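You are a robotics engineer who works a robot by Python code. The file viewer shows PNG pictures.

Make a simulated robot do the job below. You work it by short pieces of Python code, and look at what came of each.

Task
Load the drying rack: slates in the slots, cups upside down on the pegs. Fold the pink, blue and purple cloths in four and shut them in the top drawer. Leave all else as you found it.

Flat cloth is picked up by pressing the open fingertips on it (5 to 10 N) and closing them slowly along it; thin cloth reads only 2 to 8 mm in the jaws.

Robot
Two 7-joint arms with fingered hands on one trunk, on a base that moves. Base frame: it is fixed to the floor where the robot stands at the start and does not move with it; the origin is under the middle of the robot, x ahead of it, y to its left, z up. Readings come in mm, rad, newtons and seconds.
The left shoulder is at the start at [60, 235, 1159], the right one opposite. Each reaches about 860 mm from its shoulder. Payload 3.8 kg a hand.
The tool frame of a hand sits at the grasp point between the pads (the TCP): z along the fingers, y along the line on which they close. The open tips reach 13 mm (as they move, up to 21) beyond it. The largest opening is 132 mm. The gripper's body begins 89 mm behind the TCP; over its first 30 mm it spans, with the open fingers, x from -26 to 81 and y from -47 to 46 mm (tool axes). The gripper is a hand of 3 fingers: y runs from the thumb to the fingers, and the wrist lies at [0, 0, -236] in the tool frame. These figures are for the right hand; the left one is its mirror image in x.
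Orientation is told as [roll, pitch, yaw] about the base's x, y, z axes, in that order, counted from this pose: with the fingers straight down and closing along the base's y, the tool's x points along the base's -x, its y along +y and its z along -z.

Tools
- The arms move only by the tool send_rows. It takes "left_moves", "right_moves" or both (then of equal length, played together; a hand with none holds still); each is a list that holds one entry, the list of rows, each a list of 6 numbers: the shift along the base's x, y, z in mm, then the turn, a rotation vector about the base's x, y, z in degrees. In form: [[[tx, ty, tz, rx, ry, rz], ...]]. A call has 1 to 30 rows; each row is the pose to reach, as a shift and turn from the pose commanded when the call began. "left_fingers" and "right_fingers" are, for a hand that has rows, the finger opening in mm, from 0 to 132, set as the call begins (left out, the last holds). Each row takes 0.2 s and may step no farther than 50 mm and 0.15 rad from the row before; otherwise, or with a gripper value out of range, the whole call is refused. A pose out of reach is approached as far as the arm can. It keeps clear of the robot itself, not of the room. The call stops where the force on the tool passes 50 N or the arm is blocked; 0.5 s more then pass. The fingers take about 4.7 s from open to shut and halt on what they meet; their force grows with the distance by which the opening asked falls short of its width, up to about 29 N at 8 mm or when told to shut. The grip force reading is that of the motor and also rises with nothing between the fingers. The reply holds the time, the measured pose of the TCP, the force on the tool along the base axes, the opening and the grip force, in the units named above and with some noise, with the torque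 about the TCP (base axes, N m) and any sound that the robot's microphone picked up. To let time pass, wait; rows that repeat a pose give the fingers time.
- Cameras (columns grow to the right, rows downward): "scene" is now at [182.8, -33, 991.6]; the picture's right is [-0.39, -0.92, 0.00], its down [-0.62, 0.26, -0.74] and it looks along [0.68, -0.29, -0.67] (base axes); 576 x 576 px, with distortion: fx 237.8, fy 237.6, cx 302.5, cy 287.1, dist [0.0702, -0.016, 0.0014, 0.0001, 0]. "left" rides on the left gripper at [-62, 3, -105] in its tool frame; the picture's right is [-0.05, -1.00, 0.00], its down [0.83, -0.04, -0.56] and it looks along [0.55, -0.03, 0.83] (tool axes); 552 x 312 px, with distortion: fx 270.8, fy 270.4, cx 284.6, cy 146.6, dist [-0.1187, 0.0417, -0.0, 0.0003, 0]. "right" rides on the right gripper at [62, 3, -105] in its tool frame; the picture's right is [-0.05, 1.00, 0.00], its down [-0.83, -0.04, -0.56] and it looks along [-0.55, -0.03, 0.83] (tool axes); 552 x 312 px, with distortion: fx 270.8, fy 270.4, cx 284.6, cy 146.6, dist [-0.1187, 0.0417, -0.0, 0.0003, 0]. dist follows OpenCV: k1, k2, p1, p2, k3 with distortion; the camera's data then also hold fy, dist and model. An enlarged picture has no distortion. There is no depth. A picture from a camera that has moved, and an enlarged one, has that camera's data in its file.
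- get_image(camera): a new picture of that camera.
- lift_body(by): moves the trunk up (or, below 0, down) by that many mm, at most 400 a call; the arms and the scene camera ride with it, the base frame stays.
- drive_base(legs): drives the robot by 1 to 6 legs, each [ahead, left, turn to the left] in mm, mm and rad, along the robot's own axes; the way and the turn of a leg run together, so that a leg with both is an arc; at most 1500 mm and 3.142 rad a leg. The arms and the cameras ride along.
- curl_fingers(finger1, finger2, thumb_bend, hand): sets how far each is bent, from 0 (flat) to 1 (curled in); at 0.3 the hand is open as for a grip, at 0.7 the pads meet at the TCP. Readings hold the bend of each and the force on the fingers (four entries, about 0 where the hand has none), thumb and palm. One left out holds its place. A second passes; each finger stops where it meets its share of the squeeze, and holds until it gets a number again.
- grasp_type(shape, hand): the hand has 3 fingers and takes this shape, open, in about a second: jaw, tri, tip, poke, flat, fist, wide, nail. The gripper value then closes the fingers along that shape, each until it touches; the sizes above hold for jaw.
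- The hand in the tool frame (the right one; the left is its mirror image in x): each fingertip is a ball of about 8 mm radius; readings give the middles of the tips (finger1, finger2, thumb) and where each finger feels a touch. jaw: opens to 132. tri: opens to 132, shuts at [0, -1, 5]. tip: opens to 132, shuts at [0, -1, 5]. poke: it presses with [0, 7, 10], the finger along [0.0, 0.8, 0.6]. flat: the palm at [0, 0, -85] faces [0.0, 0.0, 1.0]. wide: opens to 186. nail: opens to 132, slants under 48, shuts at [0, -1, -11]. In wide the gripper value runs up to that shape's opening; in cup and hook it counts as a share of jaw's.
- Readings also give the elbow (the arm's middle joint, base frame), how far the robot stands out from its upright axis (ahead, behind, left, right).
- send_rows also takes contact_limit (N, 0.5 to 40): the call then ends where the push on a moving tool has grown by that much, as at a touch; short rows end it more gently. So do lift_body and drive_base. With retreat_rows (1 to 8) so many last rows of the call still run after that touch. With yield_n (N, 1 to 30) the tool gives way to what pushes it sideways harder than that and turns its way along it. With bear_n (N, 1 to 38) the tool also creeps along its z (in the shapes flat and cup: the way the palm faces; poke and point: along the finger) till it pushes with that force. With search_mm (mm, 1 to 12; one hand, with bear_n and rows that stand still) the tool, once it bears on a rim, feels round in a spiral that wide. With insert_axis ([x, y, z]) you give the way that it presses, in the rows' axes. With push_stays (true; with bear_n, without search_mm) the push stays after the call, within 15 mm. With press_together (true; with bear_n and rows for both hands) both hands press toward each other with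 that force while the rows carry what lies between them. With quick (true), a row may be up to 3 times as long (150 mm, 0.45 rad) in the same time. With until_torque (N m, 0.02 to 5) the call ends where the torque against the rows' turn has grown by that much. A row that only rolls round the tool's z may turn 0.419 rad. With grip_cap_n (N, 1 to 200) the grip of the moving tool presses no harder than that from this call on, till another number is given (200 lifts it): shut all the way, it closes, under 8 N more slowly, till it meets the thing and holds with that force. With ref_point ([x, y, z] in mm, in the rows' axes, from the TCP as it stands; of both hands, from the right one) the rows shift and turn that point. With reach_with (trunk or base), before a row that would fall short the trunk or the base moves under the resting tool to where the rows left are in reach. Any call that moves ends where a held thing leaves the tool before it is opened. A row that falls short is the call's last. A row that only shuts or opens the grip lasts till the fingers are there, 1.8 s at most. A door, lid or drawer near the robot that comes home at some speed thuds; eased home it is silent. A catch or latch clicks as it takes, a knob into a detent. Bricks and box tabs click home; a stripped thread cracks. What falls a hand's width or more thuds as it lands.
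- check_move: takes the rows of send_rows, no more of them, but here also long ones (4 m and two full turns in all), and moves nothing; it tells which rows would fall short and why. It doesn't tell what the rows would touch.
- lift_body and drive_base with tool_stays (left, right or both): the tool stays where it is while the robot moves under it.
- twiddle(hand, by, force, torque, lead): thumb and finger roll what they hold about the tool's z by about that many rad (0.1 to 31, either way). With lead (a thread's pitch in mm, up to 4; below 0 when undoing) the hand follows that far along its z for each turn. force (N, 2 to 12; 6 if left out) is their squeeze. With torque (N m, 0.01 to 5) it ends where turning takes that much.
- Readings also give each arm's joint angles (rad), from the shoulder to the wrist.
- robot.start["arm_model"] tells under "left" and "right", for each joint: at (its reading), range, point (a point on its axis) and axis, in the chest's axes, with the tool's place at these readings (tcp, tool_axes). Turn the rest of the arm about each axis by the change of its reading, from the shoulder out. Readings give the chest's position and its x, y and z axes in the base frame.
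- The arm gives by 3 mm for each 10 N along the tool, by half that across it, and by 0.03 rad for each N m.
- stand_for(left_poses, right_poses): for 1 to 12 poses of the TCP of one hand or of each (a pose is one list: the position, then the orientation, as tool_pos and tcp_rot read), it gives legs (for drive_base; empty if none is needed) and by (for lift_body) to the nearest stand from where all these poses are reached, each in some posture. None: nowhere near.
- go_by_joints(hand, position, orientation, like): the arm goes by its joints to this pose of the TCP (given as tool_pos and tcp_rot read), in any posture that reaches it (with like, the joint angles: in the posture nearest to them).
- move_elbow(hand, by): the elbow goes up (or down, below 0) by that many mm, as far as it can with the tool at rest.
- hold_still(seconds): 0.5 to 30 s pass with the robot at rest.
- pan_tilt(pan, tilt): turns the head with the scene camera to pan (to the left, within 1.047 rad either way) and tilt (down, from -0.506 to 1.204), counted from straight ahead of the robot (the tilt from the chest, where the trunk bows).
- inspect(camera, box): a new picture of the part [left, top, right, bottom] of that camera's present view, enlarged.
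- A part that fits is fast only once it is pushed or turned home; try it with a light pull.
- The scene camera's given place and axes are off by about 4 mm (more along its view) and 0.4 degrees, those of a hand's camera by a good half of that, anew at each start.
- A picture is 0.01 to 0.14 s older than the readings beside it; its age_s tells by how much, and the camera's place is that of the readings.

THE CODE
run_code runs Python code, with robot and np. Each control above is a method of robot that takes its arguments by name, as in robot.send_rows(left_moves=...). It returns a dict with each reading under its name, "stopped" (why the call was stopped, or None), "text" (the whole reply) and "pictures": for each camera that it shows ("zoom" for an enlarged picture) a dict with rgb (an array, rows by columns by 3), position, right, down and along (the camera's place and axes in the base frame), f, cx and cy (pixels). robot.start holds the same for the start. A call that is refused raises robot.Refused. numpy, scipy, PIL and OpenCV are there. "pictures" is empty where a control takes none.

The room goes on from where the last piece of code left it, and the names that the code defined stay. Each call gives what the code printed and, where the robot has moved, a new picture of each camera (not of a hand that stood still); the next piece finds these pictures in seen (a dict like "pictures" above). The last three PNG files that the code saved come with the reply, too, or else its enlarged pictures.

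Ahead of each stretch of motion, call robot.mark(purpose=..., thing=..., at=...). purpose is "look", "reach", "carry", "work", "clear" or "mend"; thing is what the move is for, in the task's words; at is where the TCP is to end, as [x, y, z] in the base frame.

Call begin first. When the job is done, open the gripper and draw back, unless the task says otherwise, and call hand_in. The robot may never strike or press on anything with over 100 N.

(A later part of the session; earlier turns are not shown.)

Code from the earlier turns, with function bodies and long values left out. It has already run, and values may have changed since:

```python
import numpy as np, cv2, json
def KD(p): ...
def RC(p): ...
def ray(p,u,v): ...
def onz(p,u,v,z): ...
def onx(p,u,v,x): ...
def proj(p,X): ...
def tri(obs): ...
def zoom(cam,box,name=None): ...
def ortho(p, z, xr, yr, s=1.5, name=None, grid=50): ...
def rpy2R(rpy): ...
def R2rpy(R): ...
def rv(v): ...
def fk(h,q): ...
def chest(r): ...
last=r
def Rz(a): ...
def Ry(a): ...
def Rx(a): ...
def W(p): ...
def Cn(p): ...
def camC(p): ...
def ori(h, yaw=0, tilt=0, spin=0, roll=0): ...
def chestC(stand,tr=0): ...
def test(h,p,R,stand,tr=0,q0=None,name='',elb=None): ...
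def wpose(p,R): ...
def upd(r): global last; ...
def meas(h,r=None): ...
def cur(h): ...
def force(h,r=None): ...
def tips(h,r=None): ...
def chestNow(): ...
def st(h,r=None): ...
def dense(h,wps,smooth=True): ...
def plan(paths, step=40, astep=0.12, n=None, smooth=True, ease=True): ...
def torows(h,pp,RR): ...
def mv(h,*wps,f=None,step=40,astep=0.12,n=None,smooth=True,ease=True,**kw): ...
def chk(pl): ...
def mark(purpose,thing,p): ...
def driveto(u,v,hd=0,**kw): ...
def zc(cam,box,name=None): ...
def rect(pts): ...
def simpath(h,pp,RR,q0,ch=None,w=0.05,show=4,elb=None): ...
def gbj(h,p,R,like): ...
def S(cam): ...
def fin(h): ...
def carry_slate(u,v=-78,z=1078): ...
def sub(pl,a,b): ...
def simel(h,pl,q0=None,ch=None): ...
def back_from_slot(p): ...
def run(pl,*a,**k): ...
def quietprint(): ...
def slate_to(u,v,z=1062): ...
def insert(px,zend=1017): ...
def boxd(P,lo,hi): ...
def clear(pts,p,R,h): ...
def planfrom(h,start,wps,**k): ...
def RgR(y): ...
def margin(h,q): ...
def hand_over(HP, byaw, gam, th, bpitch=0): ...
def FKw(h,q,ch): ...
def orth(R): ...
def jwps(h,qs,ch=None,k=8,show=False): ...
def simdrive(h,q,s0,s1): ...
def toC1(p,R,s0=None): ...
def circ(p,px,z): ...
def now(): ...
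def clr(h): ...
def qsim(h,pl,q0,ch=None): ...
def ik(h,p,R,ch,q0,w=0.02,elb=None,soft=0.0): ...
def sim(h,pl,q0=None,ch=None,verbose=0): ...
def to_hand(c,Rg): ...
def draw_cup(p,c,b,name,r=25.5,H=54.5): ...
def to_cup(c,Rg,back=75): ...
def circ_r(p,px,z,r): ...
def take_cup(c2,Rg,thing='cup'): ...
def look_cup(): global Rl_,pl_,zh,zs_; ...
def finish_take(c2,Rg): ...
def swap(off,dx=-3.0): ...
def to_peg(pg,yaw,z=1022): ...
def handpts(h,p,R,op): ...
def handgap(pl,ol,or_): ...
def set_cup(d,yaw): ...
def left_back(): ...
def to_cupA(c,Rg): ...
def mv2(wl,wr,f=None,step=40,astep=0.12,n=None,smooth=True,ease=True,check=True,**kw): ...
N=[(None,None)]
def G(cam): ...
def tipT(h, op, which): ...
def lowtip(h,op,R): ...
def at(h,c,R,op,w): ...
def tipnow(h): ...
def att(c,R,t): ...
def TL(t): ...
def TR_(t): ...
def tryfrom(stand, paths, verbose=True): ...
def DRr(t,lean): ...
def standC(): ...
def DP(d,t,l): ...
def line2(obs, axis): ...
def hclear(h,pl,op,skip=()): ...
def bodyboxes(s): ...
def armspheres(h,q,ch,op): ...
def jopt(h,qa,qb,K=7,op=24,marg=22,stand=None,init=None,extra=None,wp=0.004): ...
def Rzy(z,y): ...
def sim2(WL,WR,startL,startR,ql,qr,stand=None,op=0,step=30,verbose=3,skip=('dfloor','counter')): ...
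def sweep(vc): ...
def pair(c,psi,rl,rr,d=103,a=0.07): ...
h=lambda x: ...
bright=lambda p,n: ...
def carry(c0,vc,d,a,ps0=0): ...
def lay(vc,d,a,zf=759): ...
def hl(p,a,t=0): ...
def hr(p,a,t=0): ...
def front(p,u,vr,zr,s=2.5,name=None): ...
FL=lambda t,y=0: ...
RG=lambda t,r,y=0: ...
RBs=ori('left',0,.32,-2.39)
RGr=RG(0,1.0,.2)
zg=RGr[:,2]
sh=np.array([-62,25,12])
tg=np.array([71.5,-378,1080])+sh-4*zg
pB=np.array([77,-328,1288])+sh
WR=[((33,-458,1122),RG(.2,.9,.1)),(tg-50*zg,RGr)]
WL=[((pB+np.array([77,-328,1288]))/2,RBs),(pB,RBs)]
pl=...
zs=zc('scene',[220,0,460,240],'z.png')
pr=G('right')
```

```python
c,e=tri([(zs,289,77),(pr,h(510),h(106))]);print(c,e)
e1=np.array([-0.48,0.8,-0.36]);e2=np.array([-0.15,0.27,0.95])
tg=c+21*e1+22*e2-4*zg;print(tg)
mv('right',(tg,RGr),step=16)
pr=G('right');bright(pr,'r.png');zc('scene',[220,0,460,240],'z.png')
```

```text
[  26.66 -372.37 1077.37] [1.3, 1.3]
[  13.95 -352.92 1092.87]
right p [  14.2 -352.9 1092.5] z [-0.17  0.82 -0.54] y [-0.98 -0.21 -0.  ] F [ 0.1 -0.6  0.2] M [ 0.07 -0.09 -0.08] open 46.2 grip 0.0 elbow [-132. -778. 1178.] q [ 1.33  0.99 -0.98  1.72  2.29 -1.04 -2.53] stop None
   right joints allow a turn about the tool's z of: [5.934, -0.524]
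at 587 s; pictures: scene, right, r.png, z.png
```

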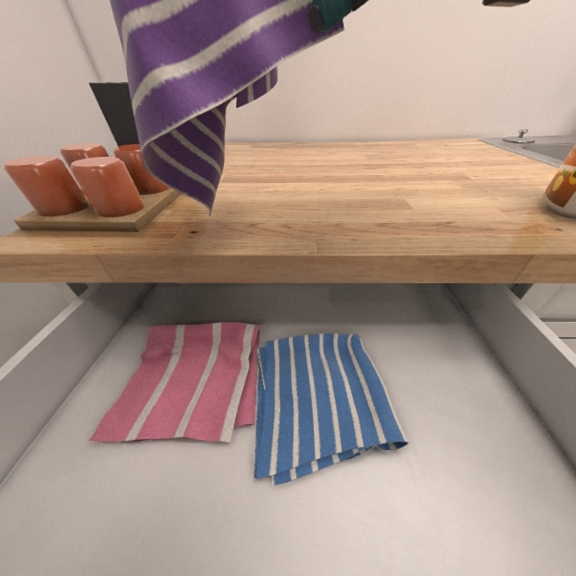

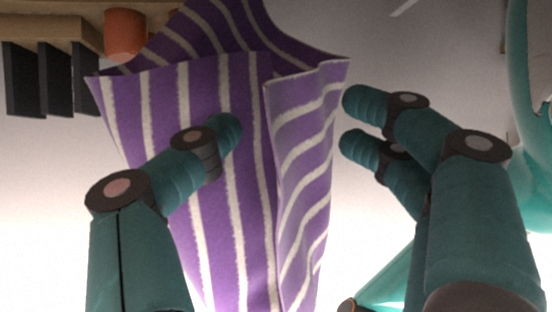

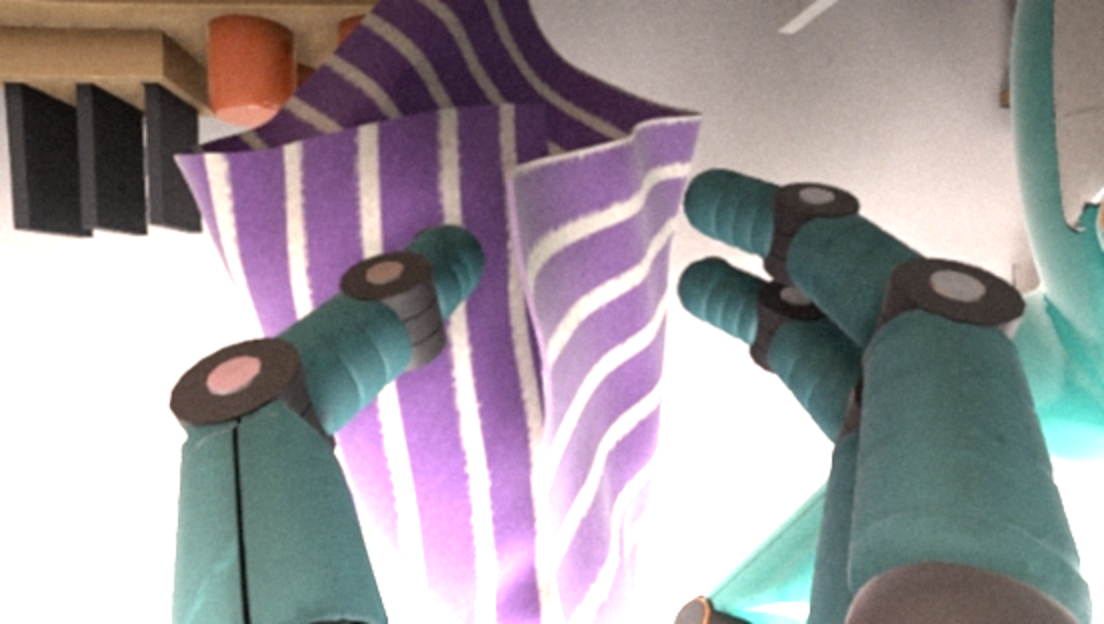

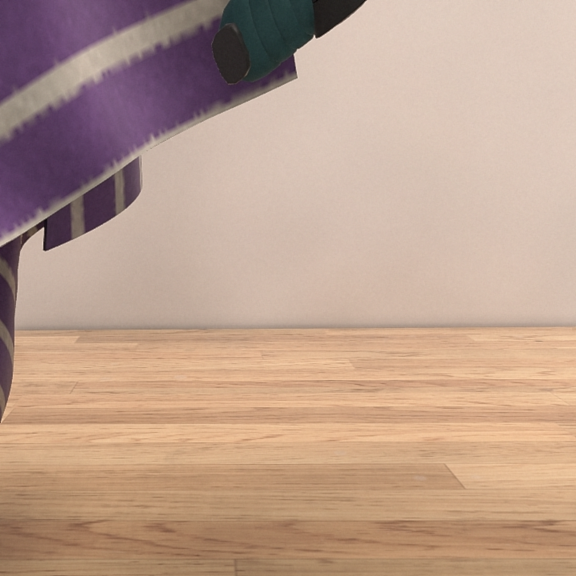

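```python
mv('right',*N,n=1,hold=9,f=0,grip_cap_n=20);fin('right')
bright(G('right'),'r.png')
WL=[((45,-295,1292),ori('left',0,.36,-1.7)),((100,-298,1266),ori('left',0,.42,-.9)),((165,-303,1238),ori('left',0,.46,-.15)),((212,-305,1226),FL(.5))]
WR=[((45,-430,1142),RG(.1,.85,.14)),((100,-485,1190),RG(.25,.5,.07)),((165,-506,1226),RG(.42,.15)),((212,-508,1226),TR_(.5))]
ql,qr,pl=sim2(WL,WR,cur('left'),cur('right'),last['left_joint angles'],last['right_joint angles'],op=0,step=25,verbose=3)
print(np.linalg.norm(pl['left'][0]-pl['right'][0],axis=1).round(0))
t=chk(pl)
```

```text
right p [  14.2 -352.5 1092.3] z [-0.18  0.82 -0.54] y [-0.98 -0.21 -0.  ] F [ 0.1 -0.5  0.2] M [ 0.07 -0.09 -0.08] open 0.0 grip 20.0 elbow [-132. -778. 1177.] q [ 1.33  0.99 -0.98  1.72  2.29 -1.04 -2.53] stop None
   right joints allow a turn about the tool's z of: [5.934, -0.524]
[0.0, 0.2, 0.0, 0.0, 0.1, 0.0] [[12.0, 4.5, 6.7], [-11.6, 6.3, 5.8], [-0.6, -8.4, 4.3]] None
0 [  18. -302. 1300.] e0 gap 136 body 174 rhead obs 68 rbottletop mar 0.28 lJ7 el [-169.  -42. 1429.] [-135. -783. 1183.]
3 [  30. -297. 1297.] e0 gap 150 body 183 rhead obs 71 rbottletop mar 0.33 lJ6 el [-171.  -38. 1430.] [-151. -802. 1209.]
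6 [  45. -295. 1292.] e0 gap 161 body 198 rhead obs 87 rbottletop mar 0.37 lJ6 el [-171.  -40. 1430.] [-162. -812. 1231.]
9 [  65. -296. 1283.] e0 gap 152 body 219 rhead obs 95 rbottletop mar 0.43 lJ6 el [-168.  -43. 1428.] [-164. -809. 1258.]
12 [  89. -297. 1271.] e0 gap 145 body 237 lchest obs 88 rbottletop mar 0.49 lJ6 el [-163.  -50. 1425.] [-161. -798. 1281.]
15 [ 113. -299. 1260.] e0 gap 143 body 232 lchest obs 102 rbottletop mar 0.54 lJ6 el [-156.  -59. 1420.] [-153. -779. 1303.]
18 [ 138. -301. 1248.] e0 gap 137 body 226 lchest obs 126 rbottletop mar 0.53 rJ6 el [-148.  -70. 1413.] [-144. -756. 1324.]
21 [ 177. -304. 1235.] e0 gap 119 body 215 lchest obs 145 rbottletop mar 0.49 rJ6 el [-135.  -90. 1399.] [-130. -722. 1337.]
23 [ 212. -305. 1226.] e0 gap 107 body 204 lchest obs 154 rbottletop mar 0.50 rJ6 el [-123. -111. 1383.] [-117. -692. 1339.]
ALL e0 gap 107 body 174 rhead obs 67 rbottletop mar 0.28 lJ7 [ 2.22  0.58 -1.69  0.97 -1.29  1.33 -0.75] [ 1.98  0.88 -1.3   1.2   1.55 -1.5  -2.38]
[211. 208. 205. 204. 203. 202. 202. 201. 201. 201. 201. 201. 202. 202. 202. 202. 202. 202. 202. 203. 203. 203. 203. 203.]
every row is in reach
left fingertips at the last pose, as now bent (base frame): [[650.0, -188.0, 1228.0], [629.0, -183.0, 1218.0], [638.0, -195.0, 1223.0]]
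right fingertips at the last pose, as now bent (base frame): [[604.0, -402.0, 1218.0], [605.0, -377.0, 1218.0], [616.0, -391.0, 1226.0]]
at 593 s; pictures: scene, right, r.png
```

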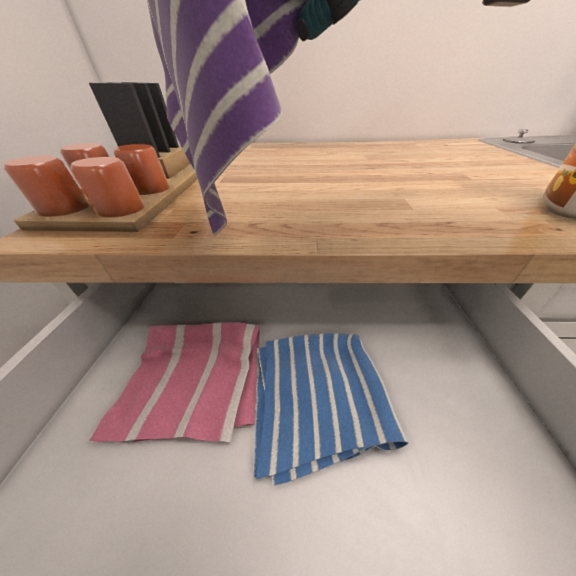

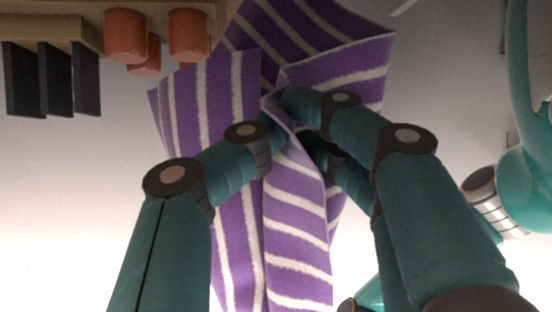

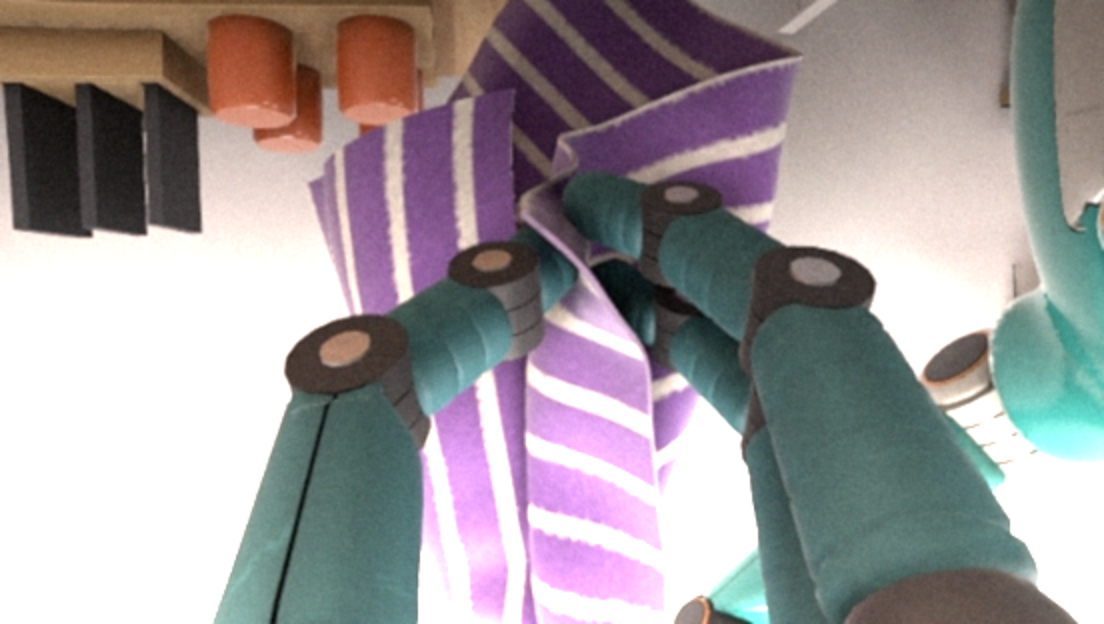

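```python
mark('mend','purple cloth',(212,-508,1226))
run(pl)
upd(robot.hold_still(seconds=0.5))
p=G('scene');front(p,212,(-620,-180),(880,1130),2.2,'f.png')
bright(G('left'),'l.png');bright(G('right'),'r.png')
```

```text
left p [ 214.  -304.6 1229. ] z [ 0.47  0.   -0.88] y [-0.  1.  0.] F [0.3 0.  0.6] M [0.01 0.1  0.  ] open 0.0 grip 19.7 elbow [-121. -115. 1380.] q [ 2.22  0.57 -1.67  0.94 -1.3   1.36 -0.77] stop None
right p [ 210.2 -508.4 1228.8] z [ 0.47  0.   -0.88] y [-0.88 -0.   -0.47] F [-0.1 -0.8 -1. ] M [ 0.1  -0.01  0.08] open 0.0 grip 19.5 elbow [-116. -693. 1338.] q [ 1.98  0.88 -1.28  1.2   1.54 -1.52 -2.38] stop None
   left joints allow a turn about the tool's z of: [2.269, -3.84] | right joints allow a turn about the tool's z of: [5.411, -0.524]
at 600 s; pictures: scene, right, left, f.png, l.png, r.png
```

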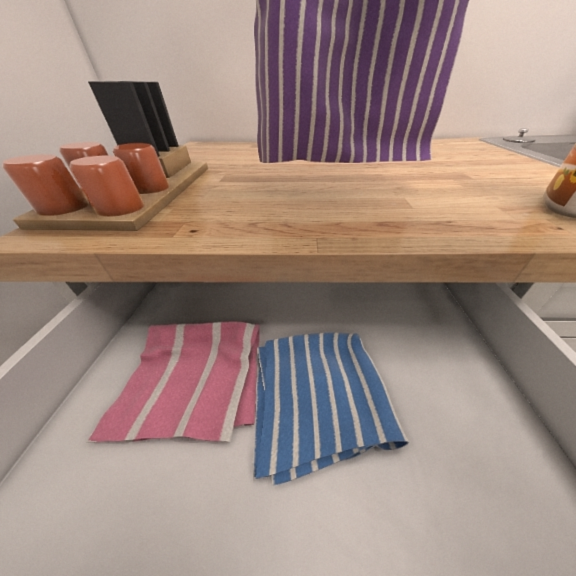

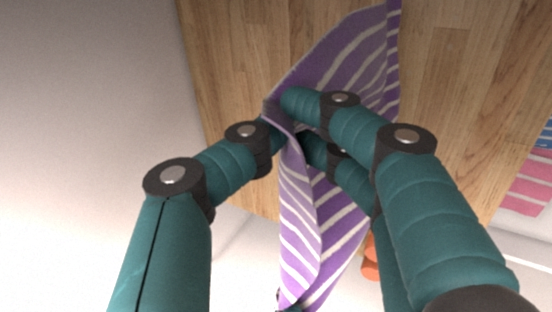

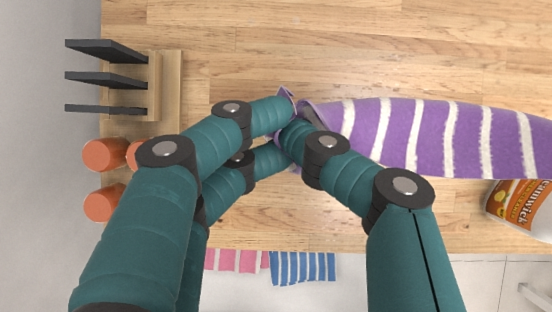

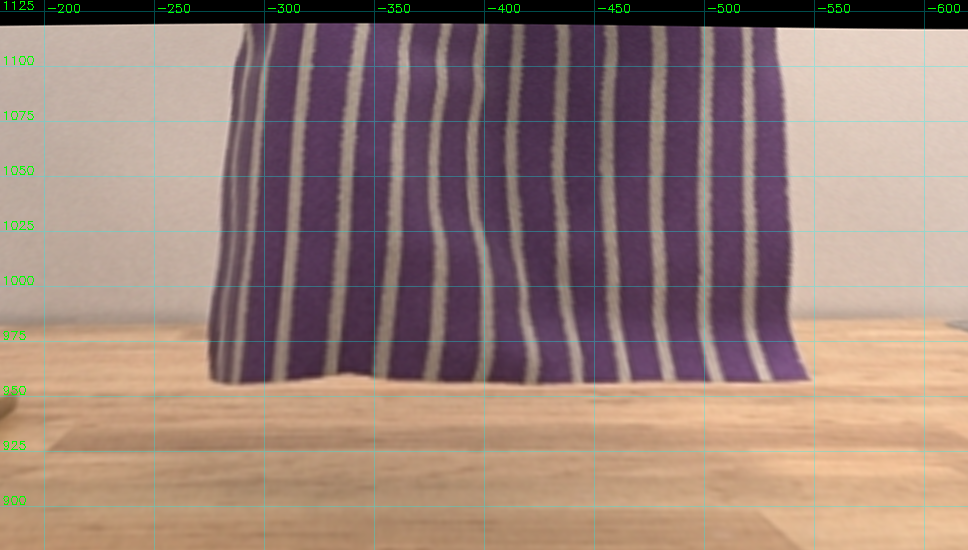

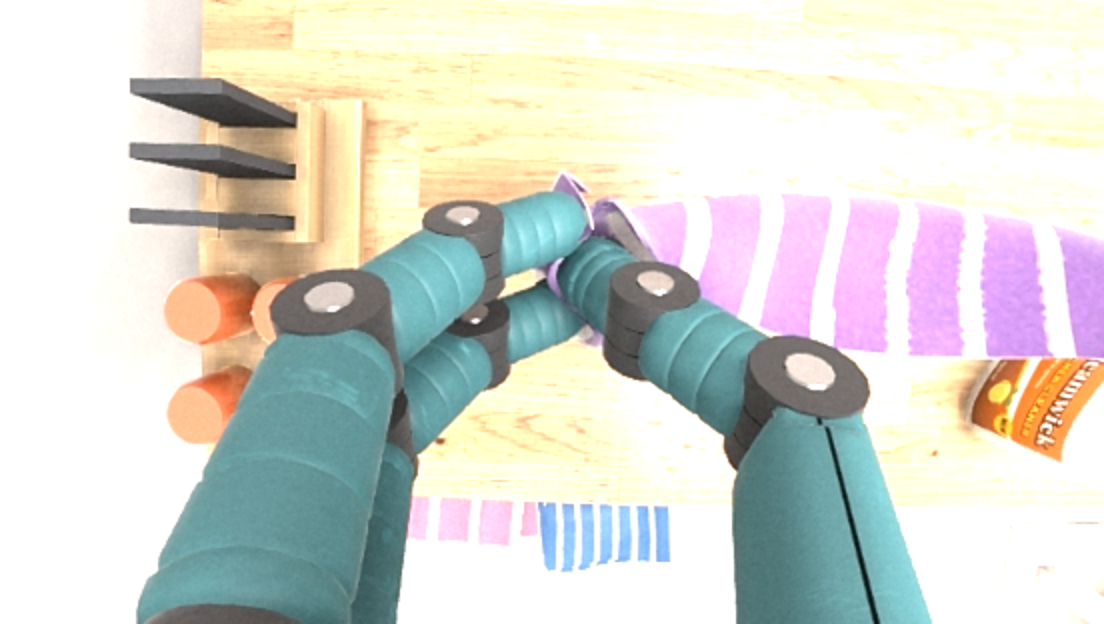

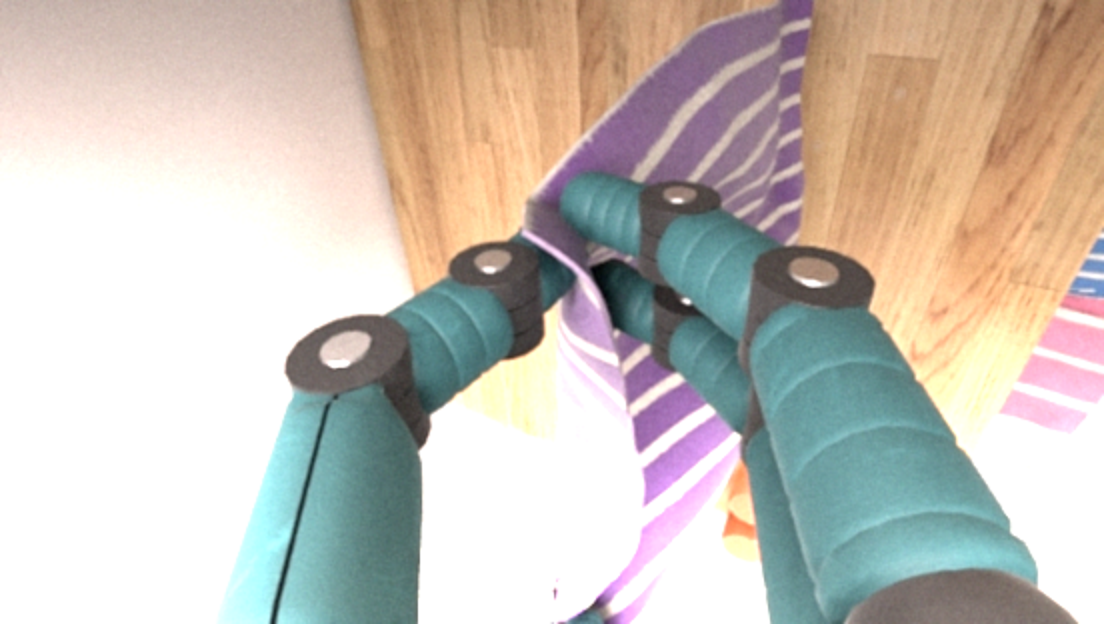

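```python
prof=[(240,1203,.58),(205,1183,.5),(150,1152,.38),(85,1105,.24),(22,1062,.12)]
WL=[((u,-300,z),FL(t)) for u,z,t in prof];WR=[((u,-510,z),TR_(t)) for u,z,t in prof]
ql,qr,pl=sim2(WL,WR,cur('left'),cur('right'),last['left_joint angles'],last['right_joint angles'],op=0,step=22,verbose=4)
t=chk(pl)
if 'every row is in reach' in t:
    mark('work','purple cloth',(22,-300,1062))
    run(pl)
    plf=G('left');ortho(plf,918,(-50,230),(-620,-180),2.2,'ol.png',25)
    pr=G('right');ortho(pr,918,(-20,260),(-600,-200),2.4,'or.png',25)
```

```text
0 [ 226. -303. 1221.] e0 gap 110 body 202 lchest obs 149 rbottletop mar 0.53 rJ6 el [-118. -113. 1375.] [-112. -690. 1332.]
4 [ 195. -300. 1178.] e0 gap 114 body 216 lchest obs 120 rbottletop mar 0.54 rJ6 el [-120.  -83. 1375.] [-118. -717. 1318.]
8 [ 127. -300. 1136.] e0 gap 114 body 216 lhead obs 103 rbottletop mar 0.48 rJ6 el [-125.  -58. 1377.] [-130. -744. 1310.]
12 [  63. -300. 1090.] e0 gap 114 body 191 lhead obs 102 rbottletop mar 0.47 rJ6 el [-125.  -41. 1371.] [-138. -765. 1297.]
15 [  22. -300. 1062.] e0 gap 114 body 157 lhead obs 118 rbottletop mar 0.48 rJ6 el [-124.  -34. 1366.] [-144. -776. 1289.]
ALL e0 gap 110 body 157 lhead obs 98 rbottletop mar 0.47 rJ6 [ 2.13  0.8  -1.72  1.76 -1.2   1.25 -0.29] [ 1.76  1.13 -1.31  1.93  1.74 -1.52 -1.95]
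every row is in reach
left fingertips at the last pose, as now bent (base frame): [[462.0, -154.0, 1058.0], [438.0, -153.0, 1056.0], [449.0, -162.0, 1057.0]]
right fingertips at the last pose, as now bent (base frame): [[415.0, -375.0, 1054.0], [415.0, -351.0, 1055.0], [427.0, -365.0, 1057.0]]
left p [  22.5 -299.8 1061. ] z [ 0.11  0.   -0.99] y [0. 1. 0.] F [-0.3 -0.1  0.2] M [ 0.02 -0.08  0.  ] open 0.0 grip 19.8 elbow [-125.  -36. 1367.] q [ 2.13  0.8  -1.73  1.75 -1.19  1.25 -0.31] stop None
right p [  23.  -510.  1060.1] z [ 0.11  0.   -0.99] y [-0.99 -0.   -0.11] F [ 0.3 -0.1 -0.3] M [0.02 0.05 0.01] open 0.0 grip 20.3 elbow [-144. -774. 1290.] q [ 1.75  1.12 -1.33  1.91  1.75 -1.52 -1.96] stop None
   left joints allow a turn about the tool's z of: [2.793, -3.84] | right joints allow a turn about the tool's z of: [5.061, -1.047]
at 607 s; pictures: scene, right, left, ol.png, or.png
```

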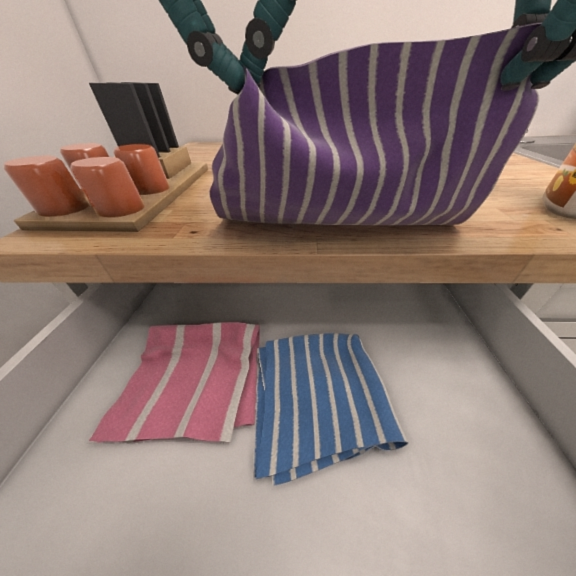

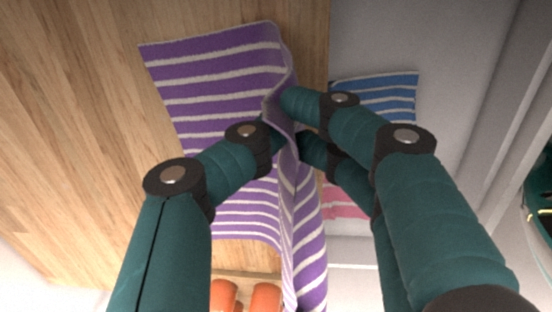

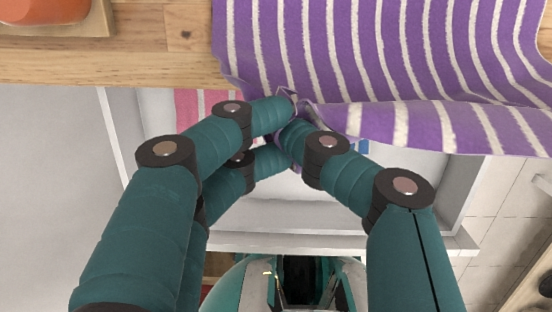

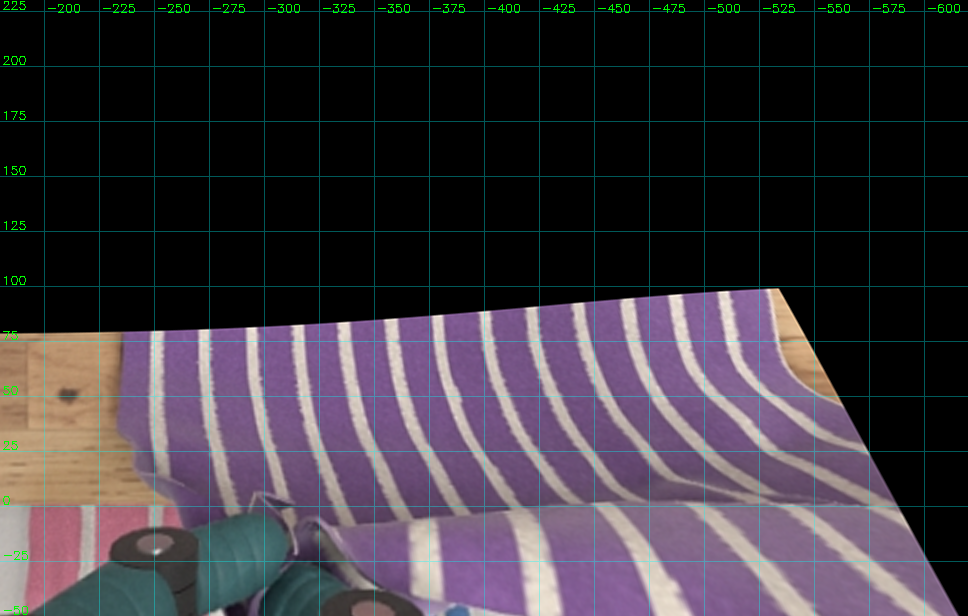

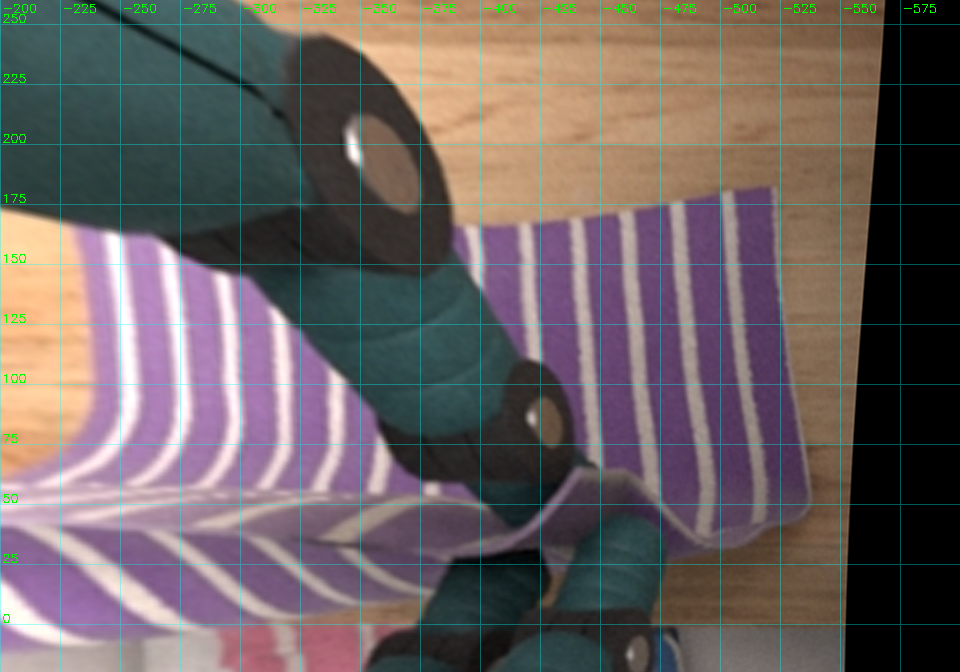

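```python
prof=[(78,1046,.1),(126,1010,.08),(156,972,.06)]
WL=[((u-5,-298,z),FL(t)) for u,z,t in prof];WR=[((u+5,-507,z),TR_(t)) for u,z,t in prof]
ql,qr,pl=sim2(WL,WR,cur('left'),cur('right'),last['left_joint angles'],last['right_joint angles'],op=0,step=20,verbose=0)
t=chk(pl)
if 'every row is in reach' in t:
    mark('work','purple cloth',(151,-298,972))
    run(pl)
    plf=G('left');ortho(plf,918,(-50,230),(-620,-180),2.2,'ol.png',25)
    pr=G('right');ortho(pr,918,(-20,260),(-600,-200),2.4,'or.png',25)
    zc('scene',[180,100,500,290],'z.png')
```

```text
ALL e0 gap 113 body 167 lhead obs 60 rbottletop mar 0.49 rJ6 [ 1.87  0.51 -1.75  1.07 -1.18  1.28 -0.73] [ 1.64  0.78 -1.41  1.21  1.67 -1.44 -2.37]
every row is in reach
left fingertips at the last pose, as now bent (base frame): [[589.0, -171.0, 967.0], [565.0, -170.0, 968.0], [576.0, -179.0, 968.0]]
right fingertips at the last pose, as now bent (base frame): [[552.0, -393.0, 966.0], [553.0, -368.0, 966.0], [565.0, -382.0, 967.0]]
left p [ 152.  -298.1  973.2] z [ 0.06  0.   -1.  ] y [0. 1. 0.] F [-0.2 -0.   0.1] M [ 0.01 -0.06  0.01] open 0.0 grip 19.8 elbow [ -78. -100. 1268.] q [ 1.87  0.51 -1.73  1.06 -1.2   1.29 -0.73] stop None
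right p [ 162.8 -506.5  973.5] z [ 0.06 -0.   -1.  ] y [-1.   -0.   -0.06] F [ 0.1 -0.5 -0.1] M [0.09 0.02 0.01] open 0.0 grip 20.2 elbow [ -86. -690. 1228.] q [ 1.64  0.77 -1.4   1.19  1.66 -1.46 -2.38] stop None
   left joints allow a turn about the tool's z of: [2.269, -4.014] | right joints allow a turn about the tool's z of: [5.411, -0.524]
at 609 s; pictures: scene, right, left, ol.png, or.png, z.png
```

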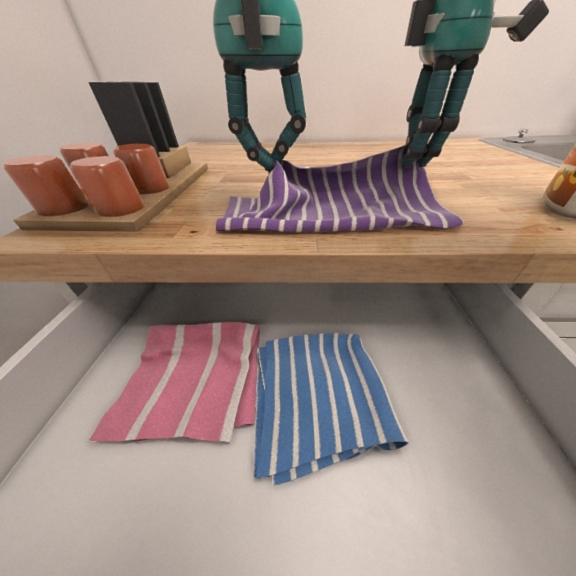

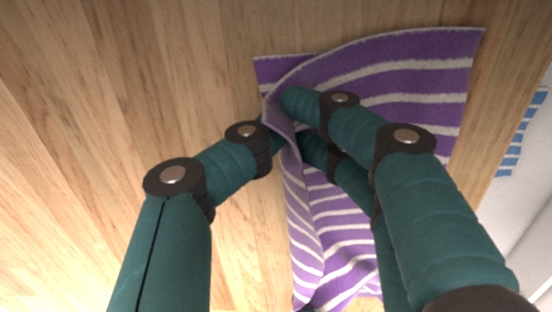

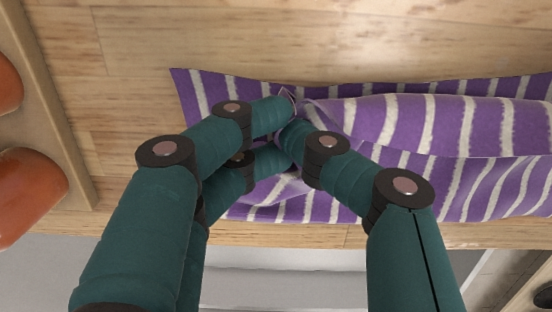

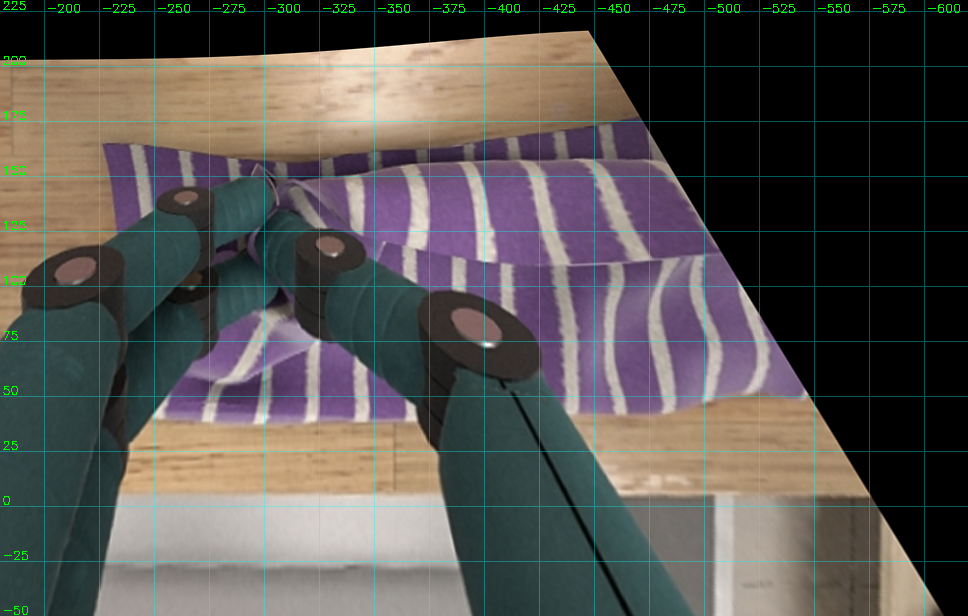

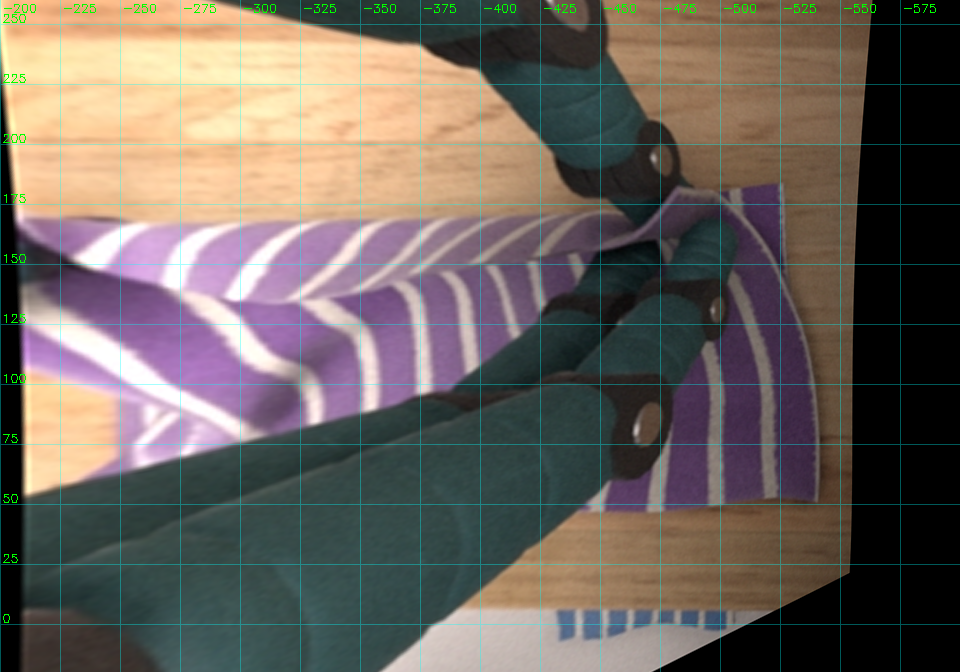

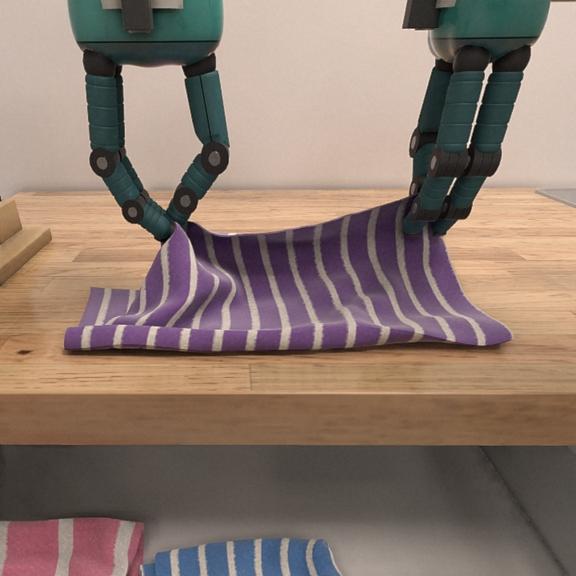

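```python
WL=[((162,-296,955),FL(0)),((167,-295,940),FL(-.06))];WR=[((173,-506,955),TR_(.01)),((179,-505,940),TR_(-.03))]
pl=plan({'left':WL,'right':WR},step=12);t=chk(pl)
if 'every row is in reach' in t:
    mark('work','purple cloth',(167,-295,940))
    run(pl)
    zc('scene',[180,100,500,290],'z0.png')
    mark('clear','purple cloth',(170,-282,965))
    mv2([((168,-288,940),FL(-.06))],[((180,-505,942),TR_(-.03))],check=False,n=3,hold=3,f={'left':44,'right':40})
    plf=G('left');ortho(plf,918,(-50,230),(-520,-180),2.6,'ol.png',25)
    zc('scene',[180,100,500,290],'z.png')
```

```text
every row is in reach
left fingertips at the last pose, as now bent (base frame): [[605.0, -170.0, 933.0], [581.0, -169.0, 937.0], [591.0, -178.0, 935.0]]
right fingertips at the last pose, as now bent (base frame): [[569.0, -393.0, 933.0], [569.0, -369.0, 934.0], [581.0, -383.0, 934.0]]
left p [ 168.7 -295.3  940.7] z [-0.06  0.01 -1.  ] y [0. 1. 0.] F [-0.5 -0.1  0.1] M [ 0.02 -0.11  0.01] open 0.0 grip 19.6 elbow [ -74. -150. 1219.] q [ 1.77  0.32 -1.7   0.64 -1.14  1.44 -0.97] stop None
right p [ 179.5 -505.6  940.9] z [-0.03  0.   -1.  ] y [-1.   -0.    0.03] F [ 0.6 -0.5  0.2] M [0.09 0.08 0.  ] open 0.0 grip 20.1 elbow [ -74. -649. 1202.] q [ 1.6   0.62 -1.4   0.89  1.69 -1.5  -2.55] stop None
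   left joints allow a turn about the tool's z of: [1.92, -4.014] | right joints allow a turn about the tool's z of: [5.585, -0.349]
left p [ 168.9 -288.1  940.3] z [-0.06  0.01 -1.  ] y [0. 1. 0.] F [-0.2 -0.1  0.1] M [ 0.04 -0.04  0.01] open 44.9 grip 0.0 elbow [ -73. -141. 1221.] q [ 1.77  0.35 -1.71  0.67 -1.14  1.44 -0.96] stop None
right p [ 180.8 -505.1  942.5] z [-0.03  0.   -1.  ] y [-1.   -0.    0.03] F [ 0.3  0.  -0.1] M [-0.01  0.05  0.  ] open 39.9 grip 0.1 elbow [ -73. -647. 1203.] q [ 1.61  0.62 -1.4   0.88  1.69 -1.51 -2.55] stop None
   left joints allow a turn about the tool's z of: [1.92, -4.014] | right joints allow a turn about the tool's z of: [5.585, -0.349]
at 612 s; pictures: scene, right, left, z0.png, ol.png, z.png
```

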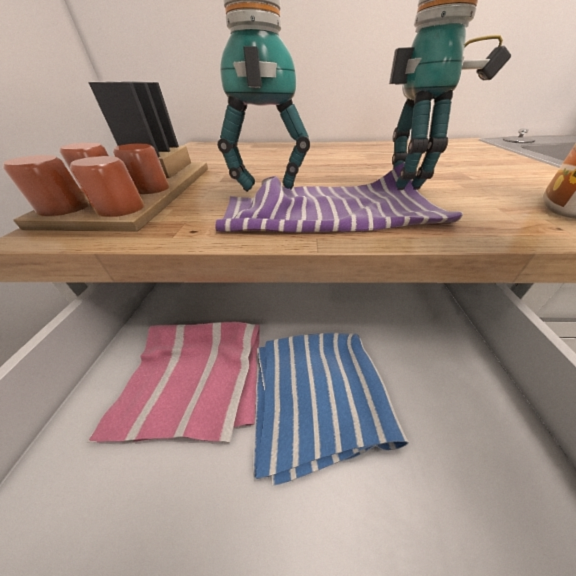

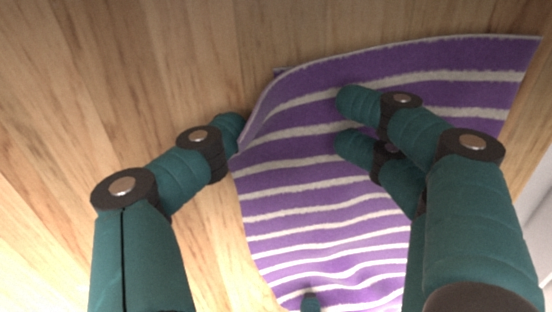

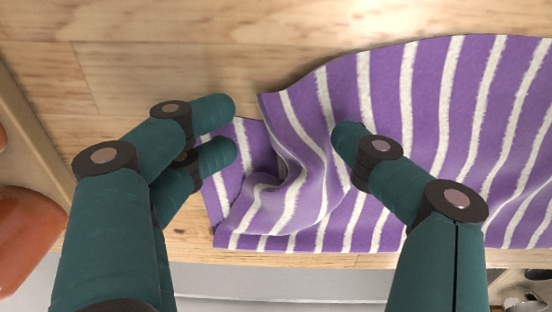

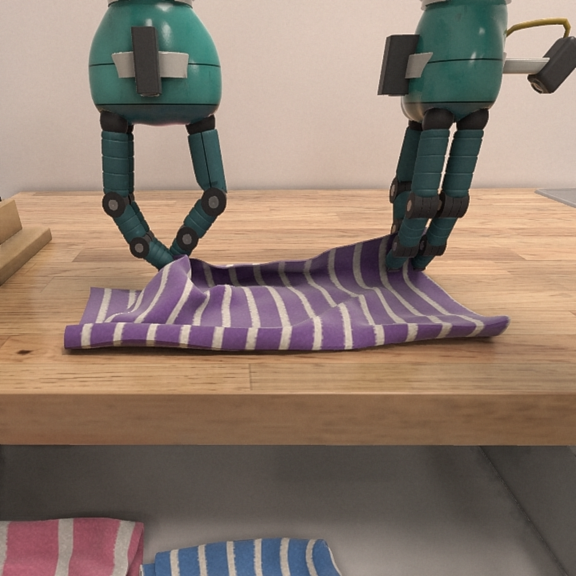

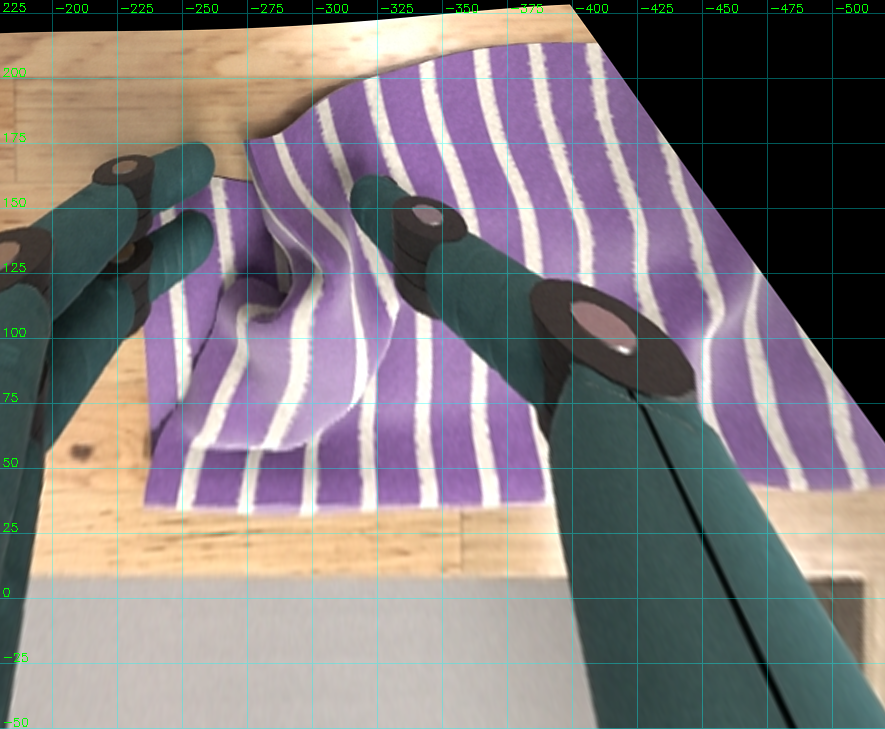

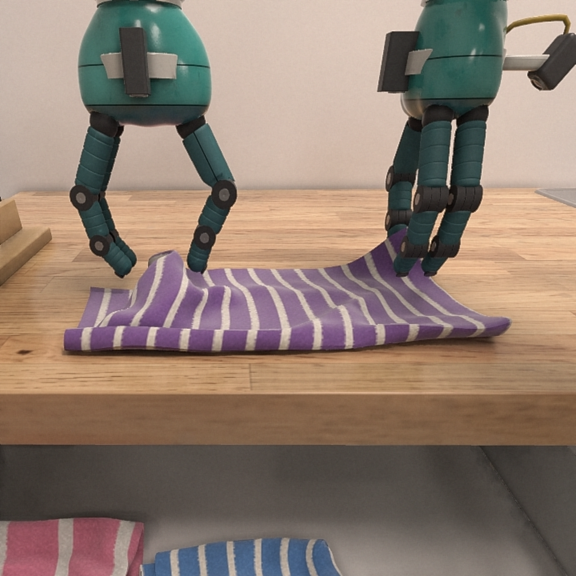

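```python
pr=G('right');plf=G('left');ortho(pr,918,(0,250),(-580,-330),3.5,'or.png',25)
zs=zc('scene',[200,160,320,260],'zs.png');zl=zc('left',[170,70,370,270],'zl.png')
zs2=zc('scene',[370,150,490,250])
print(onz(pr,274,69,917),onz(pr,543,38,921))
```

```text
[ 183.64 -526.29  917.  ] [  51.24 -537.9   921.  ]
at 612 s; pictures: or.png, zs.png, zl.png
```

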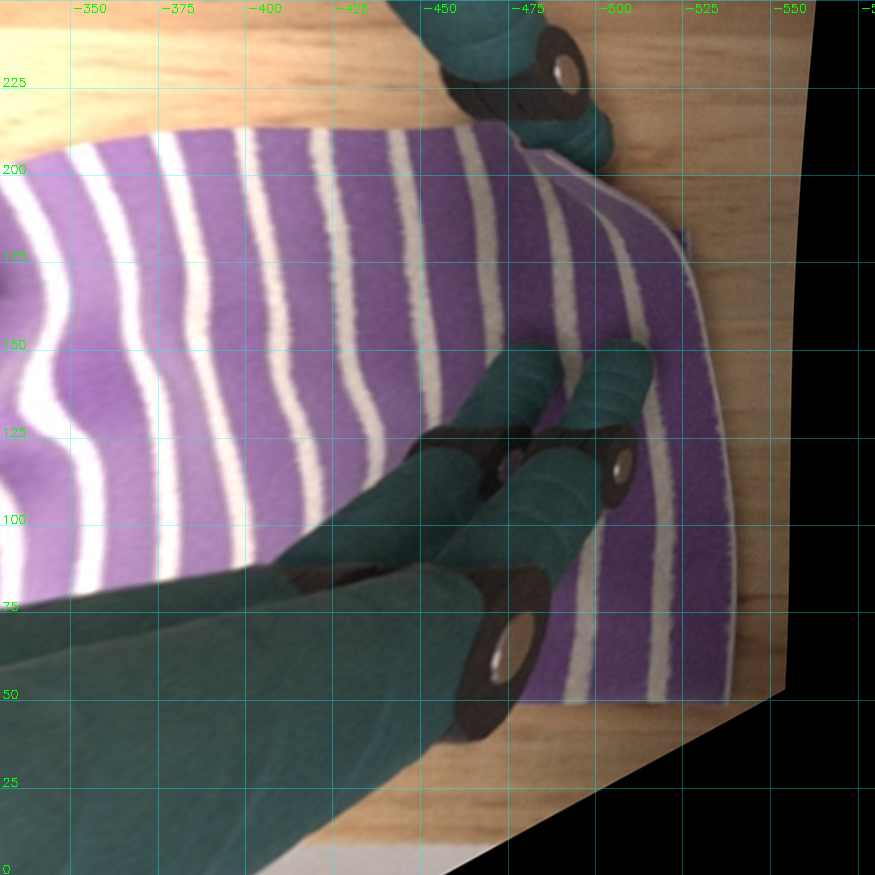

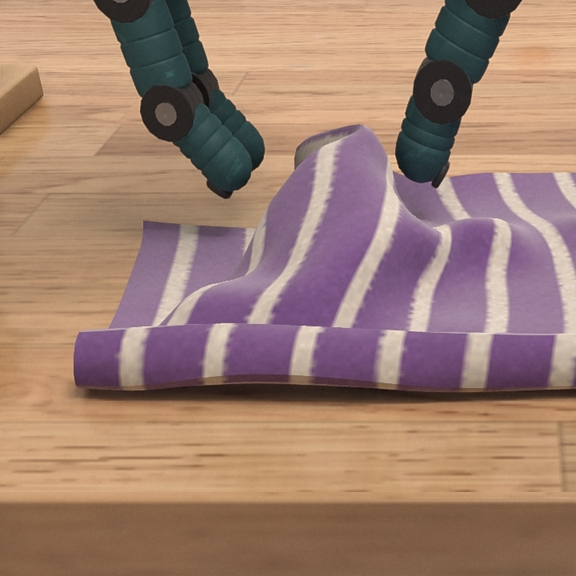

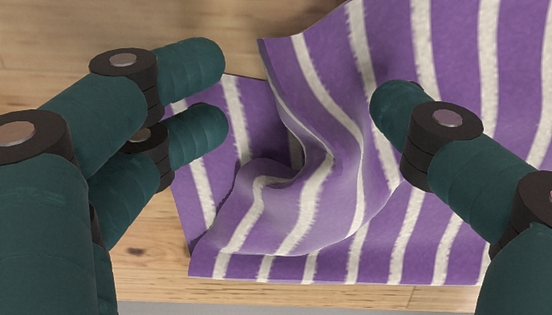

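```python
T=np.array(last['left_fingertips']);tv=T[2];print(T)
RT=Rx(.26)@FL(.14)
WL=[att((176,-310,943),Rx(.14)@FL(.05),tv),att((181,-299,932),RT,tv)]
WR=[((186,-508,968),TR_(.1)),((165,-520,1010),ori('right',0,.12,-np.pi/2-.15))]
ql,qr,pl=sim2(WL,WR,cur('left'),cur('right'),last['left_joint angles'],last['right_joint angles'],op=45,step=20,verbose=0)
t=chk(pl)
if 'every row is in reach' in t:
    mark('reach','purple cloth',WL[-1][0])
    run(pl);print(tips('left'))
    plf=G('left');ortho(plf,919,(80,240),(-400,-190),4,'ol.png',25)
    zc('scene',[180,100,500,290],'z.png')
```

```text
[[-12.4  30.1   4.7]
 [ 12.2  29.5   5.2]
 [  0.1 -31.7   4.6]]
ALL e0 gap 99 body 128 lhead obs 58 rbottletop mar 0.50 rJ7 [ 1.86  0.35 -1.86  0.89 -1.33  1.35 -0.74] [ 1.67  0.85 -1.37  1.28  1.64 -1.47 -2.2 ]
every row is in reach
left fingertips at the last pose, as now bent (base frame): [[625.0, -121.0, 948.0], [602.0, -117.0, 945.0], [604.0, -179.0, 931.0]]
right fingertips at the last pose, as now bent (base frame): [[527.0, -398.0, 1001.0], [534.0, -375.0, 1001.0], [585.0, -403.0, 1007.0]]
left p [ 180.2 -269.5  944.6] z [ 0.13  0.26 -0.96] y [0.   0.96 0.26] F [-0.5 -0.1  0.3] M [ 0.01 -0.09  0.  ] open 44.9 grip 0.1 elbow [ -76. -149. 1246.] q [ 1.86  0.34 -1.86  0.87 -1.33  1.36 -0.74] stop None
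right p [ 164.2 -520.7 1009.7] z [ 0.11  0.01 -0.99] y [-0.98  0.15 -0.11] F [ 0.1 -0.3 -0.5] M [0.03 0.02 0.01] open 39.9 grip 0.1 elbow [ -96. -710. 1249.] q [ 1.68  0.86 -1.39  1.28  1.66 -1.46 -2.21] stop None
   left joints allow a turn about the tool's z of: [2.269, -3.84] | right joints allow a turn about the tool's z of: [5.236, -0.698]
[[ 193.15 -239.69  949.63]
 [ 168.84 -239.26  945.83]
 [ 180.72 -298.88  931.83]]
at 613 s; pictures: scene, right, left, ol.png, z.png
```

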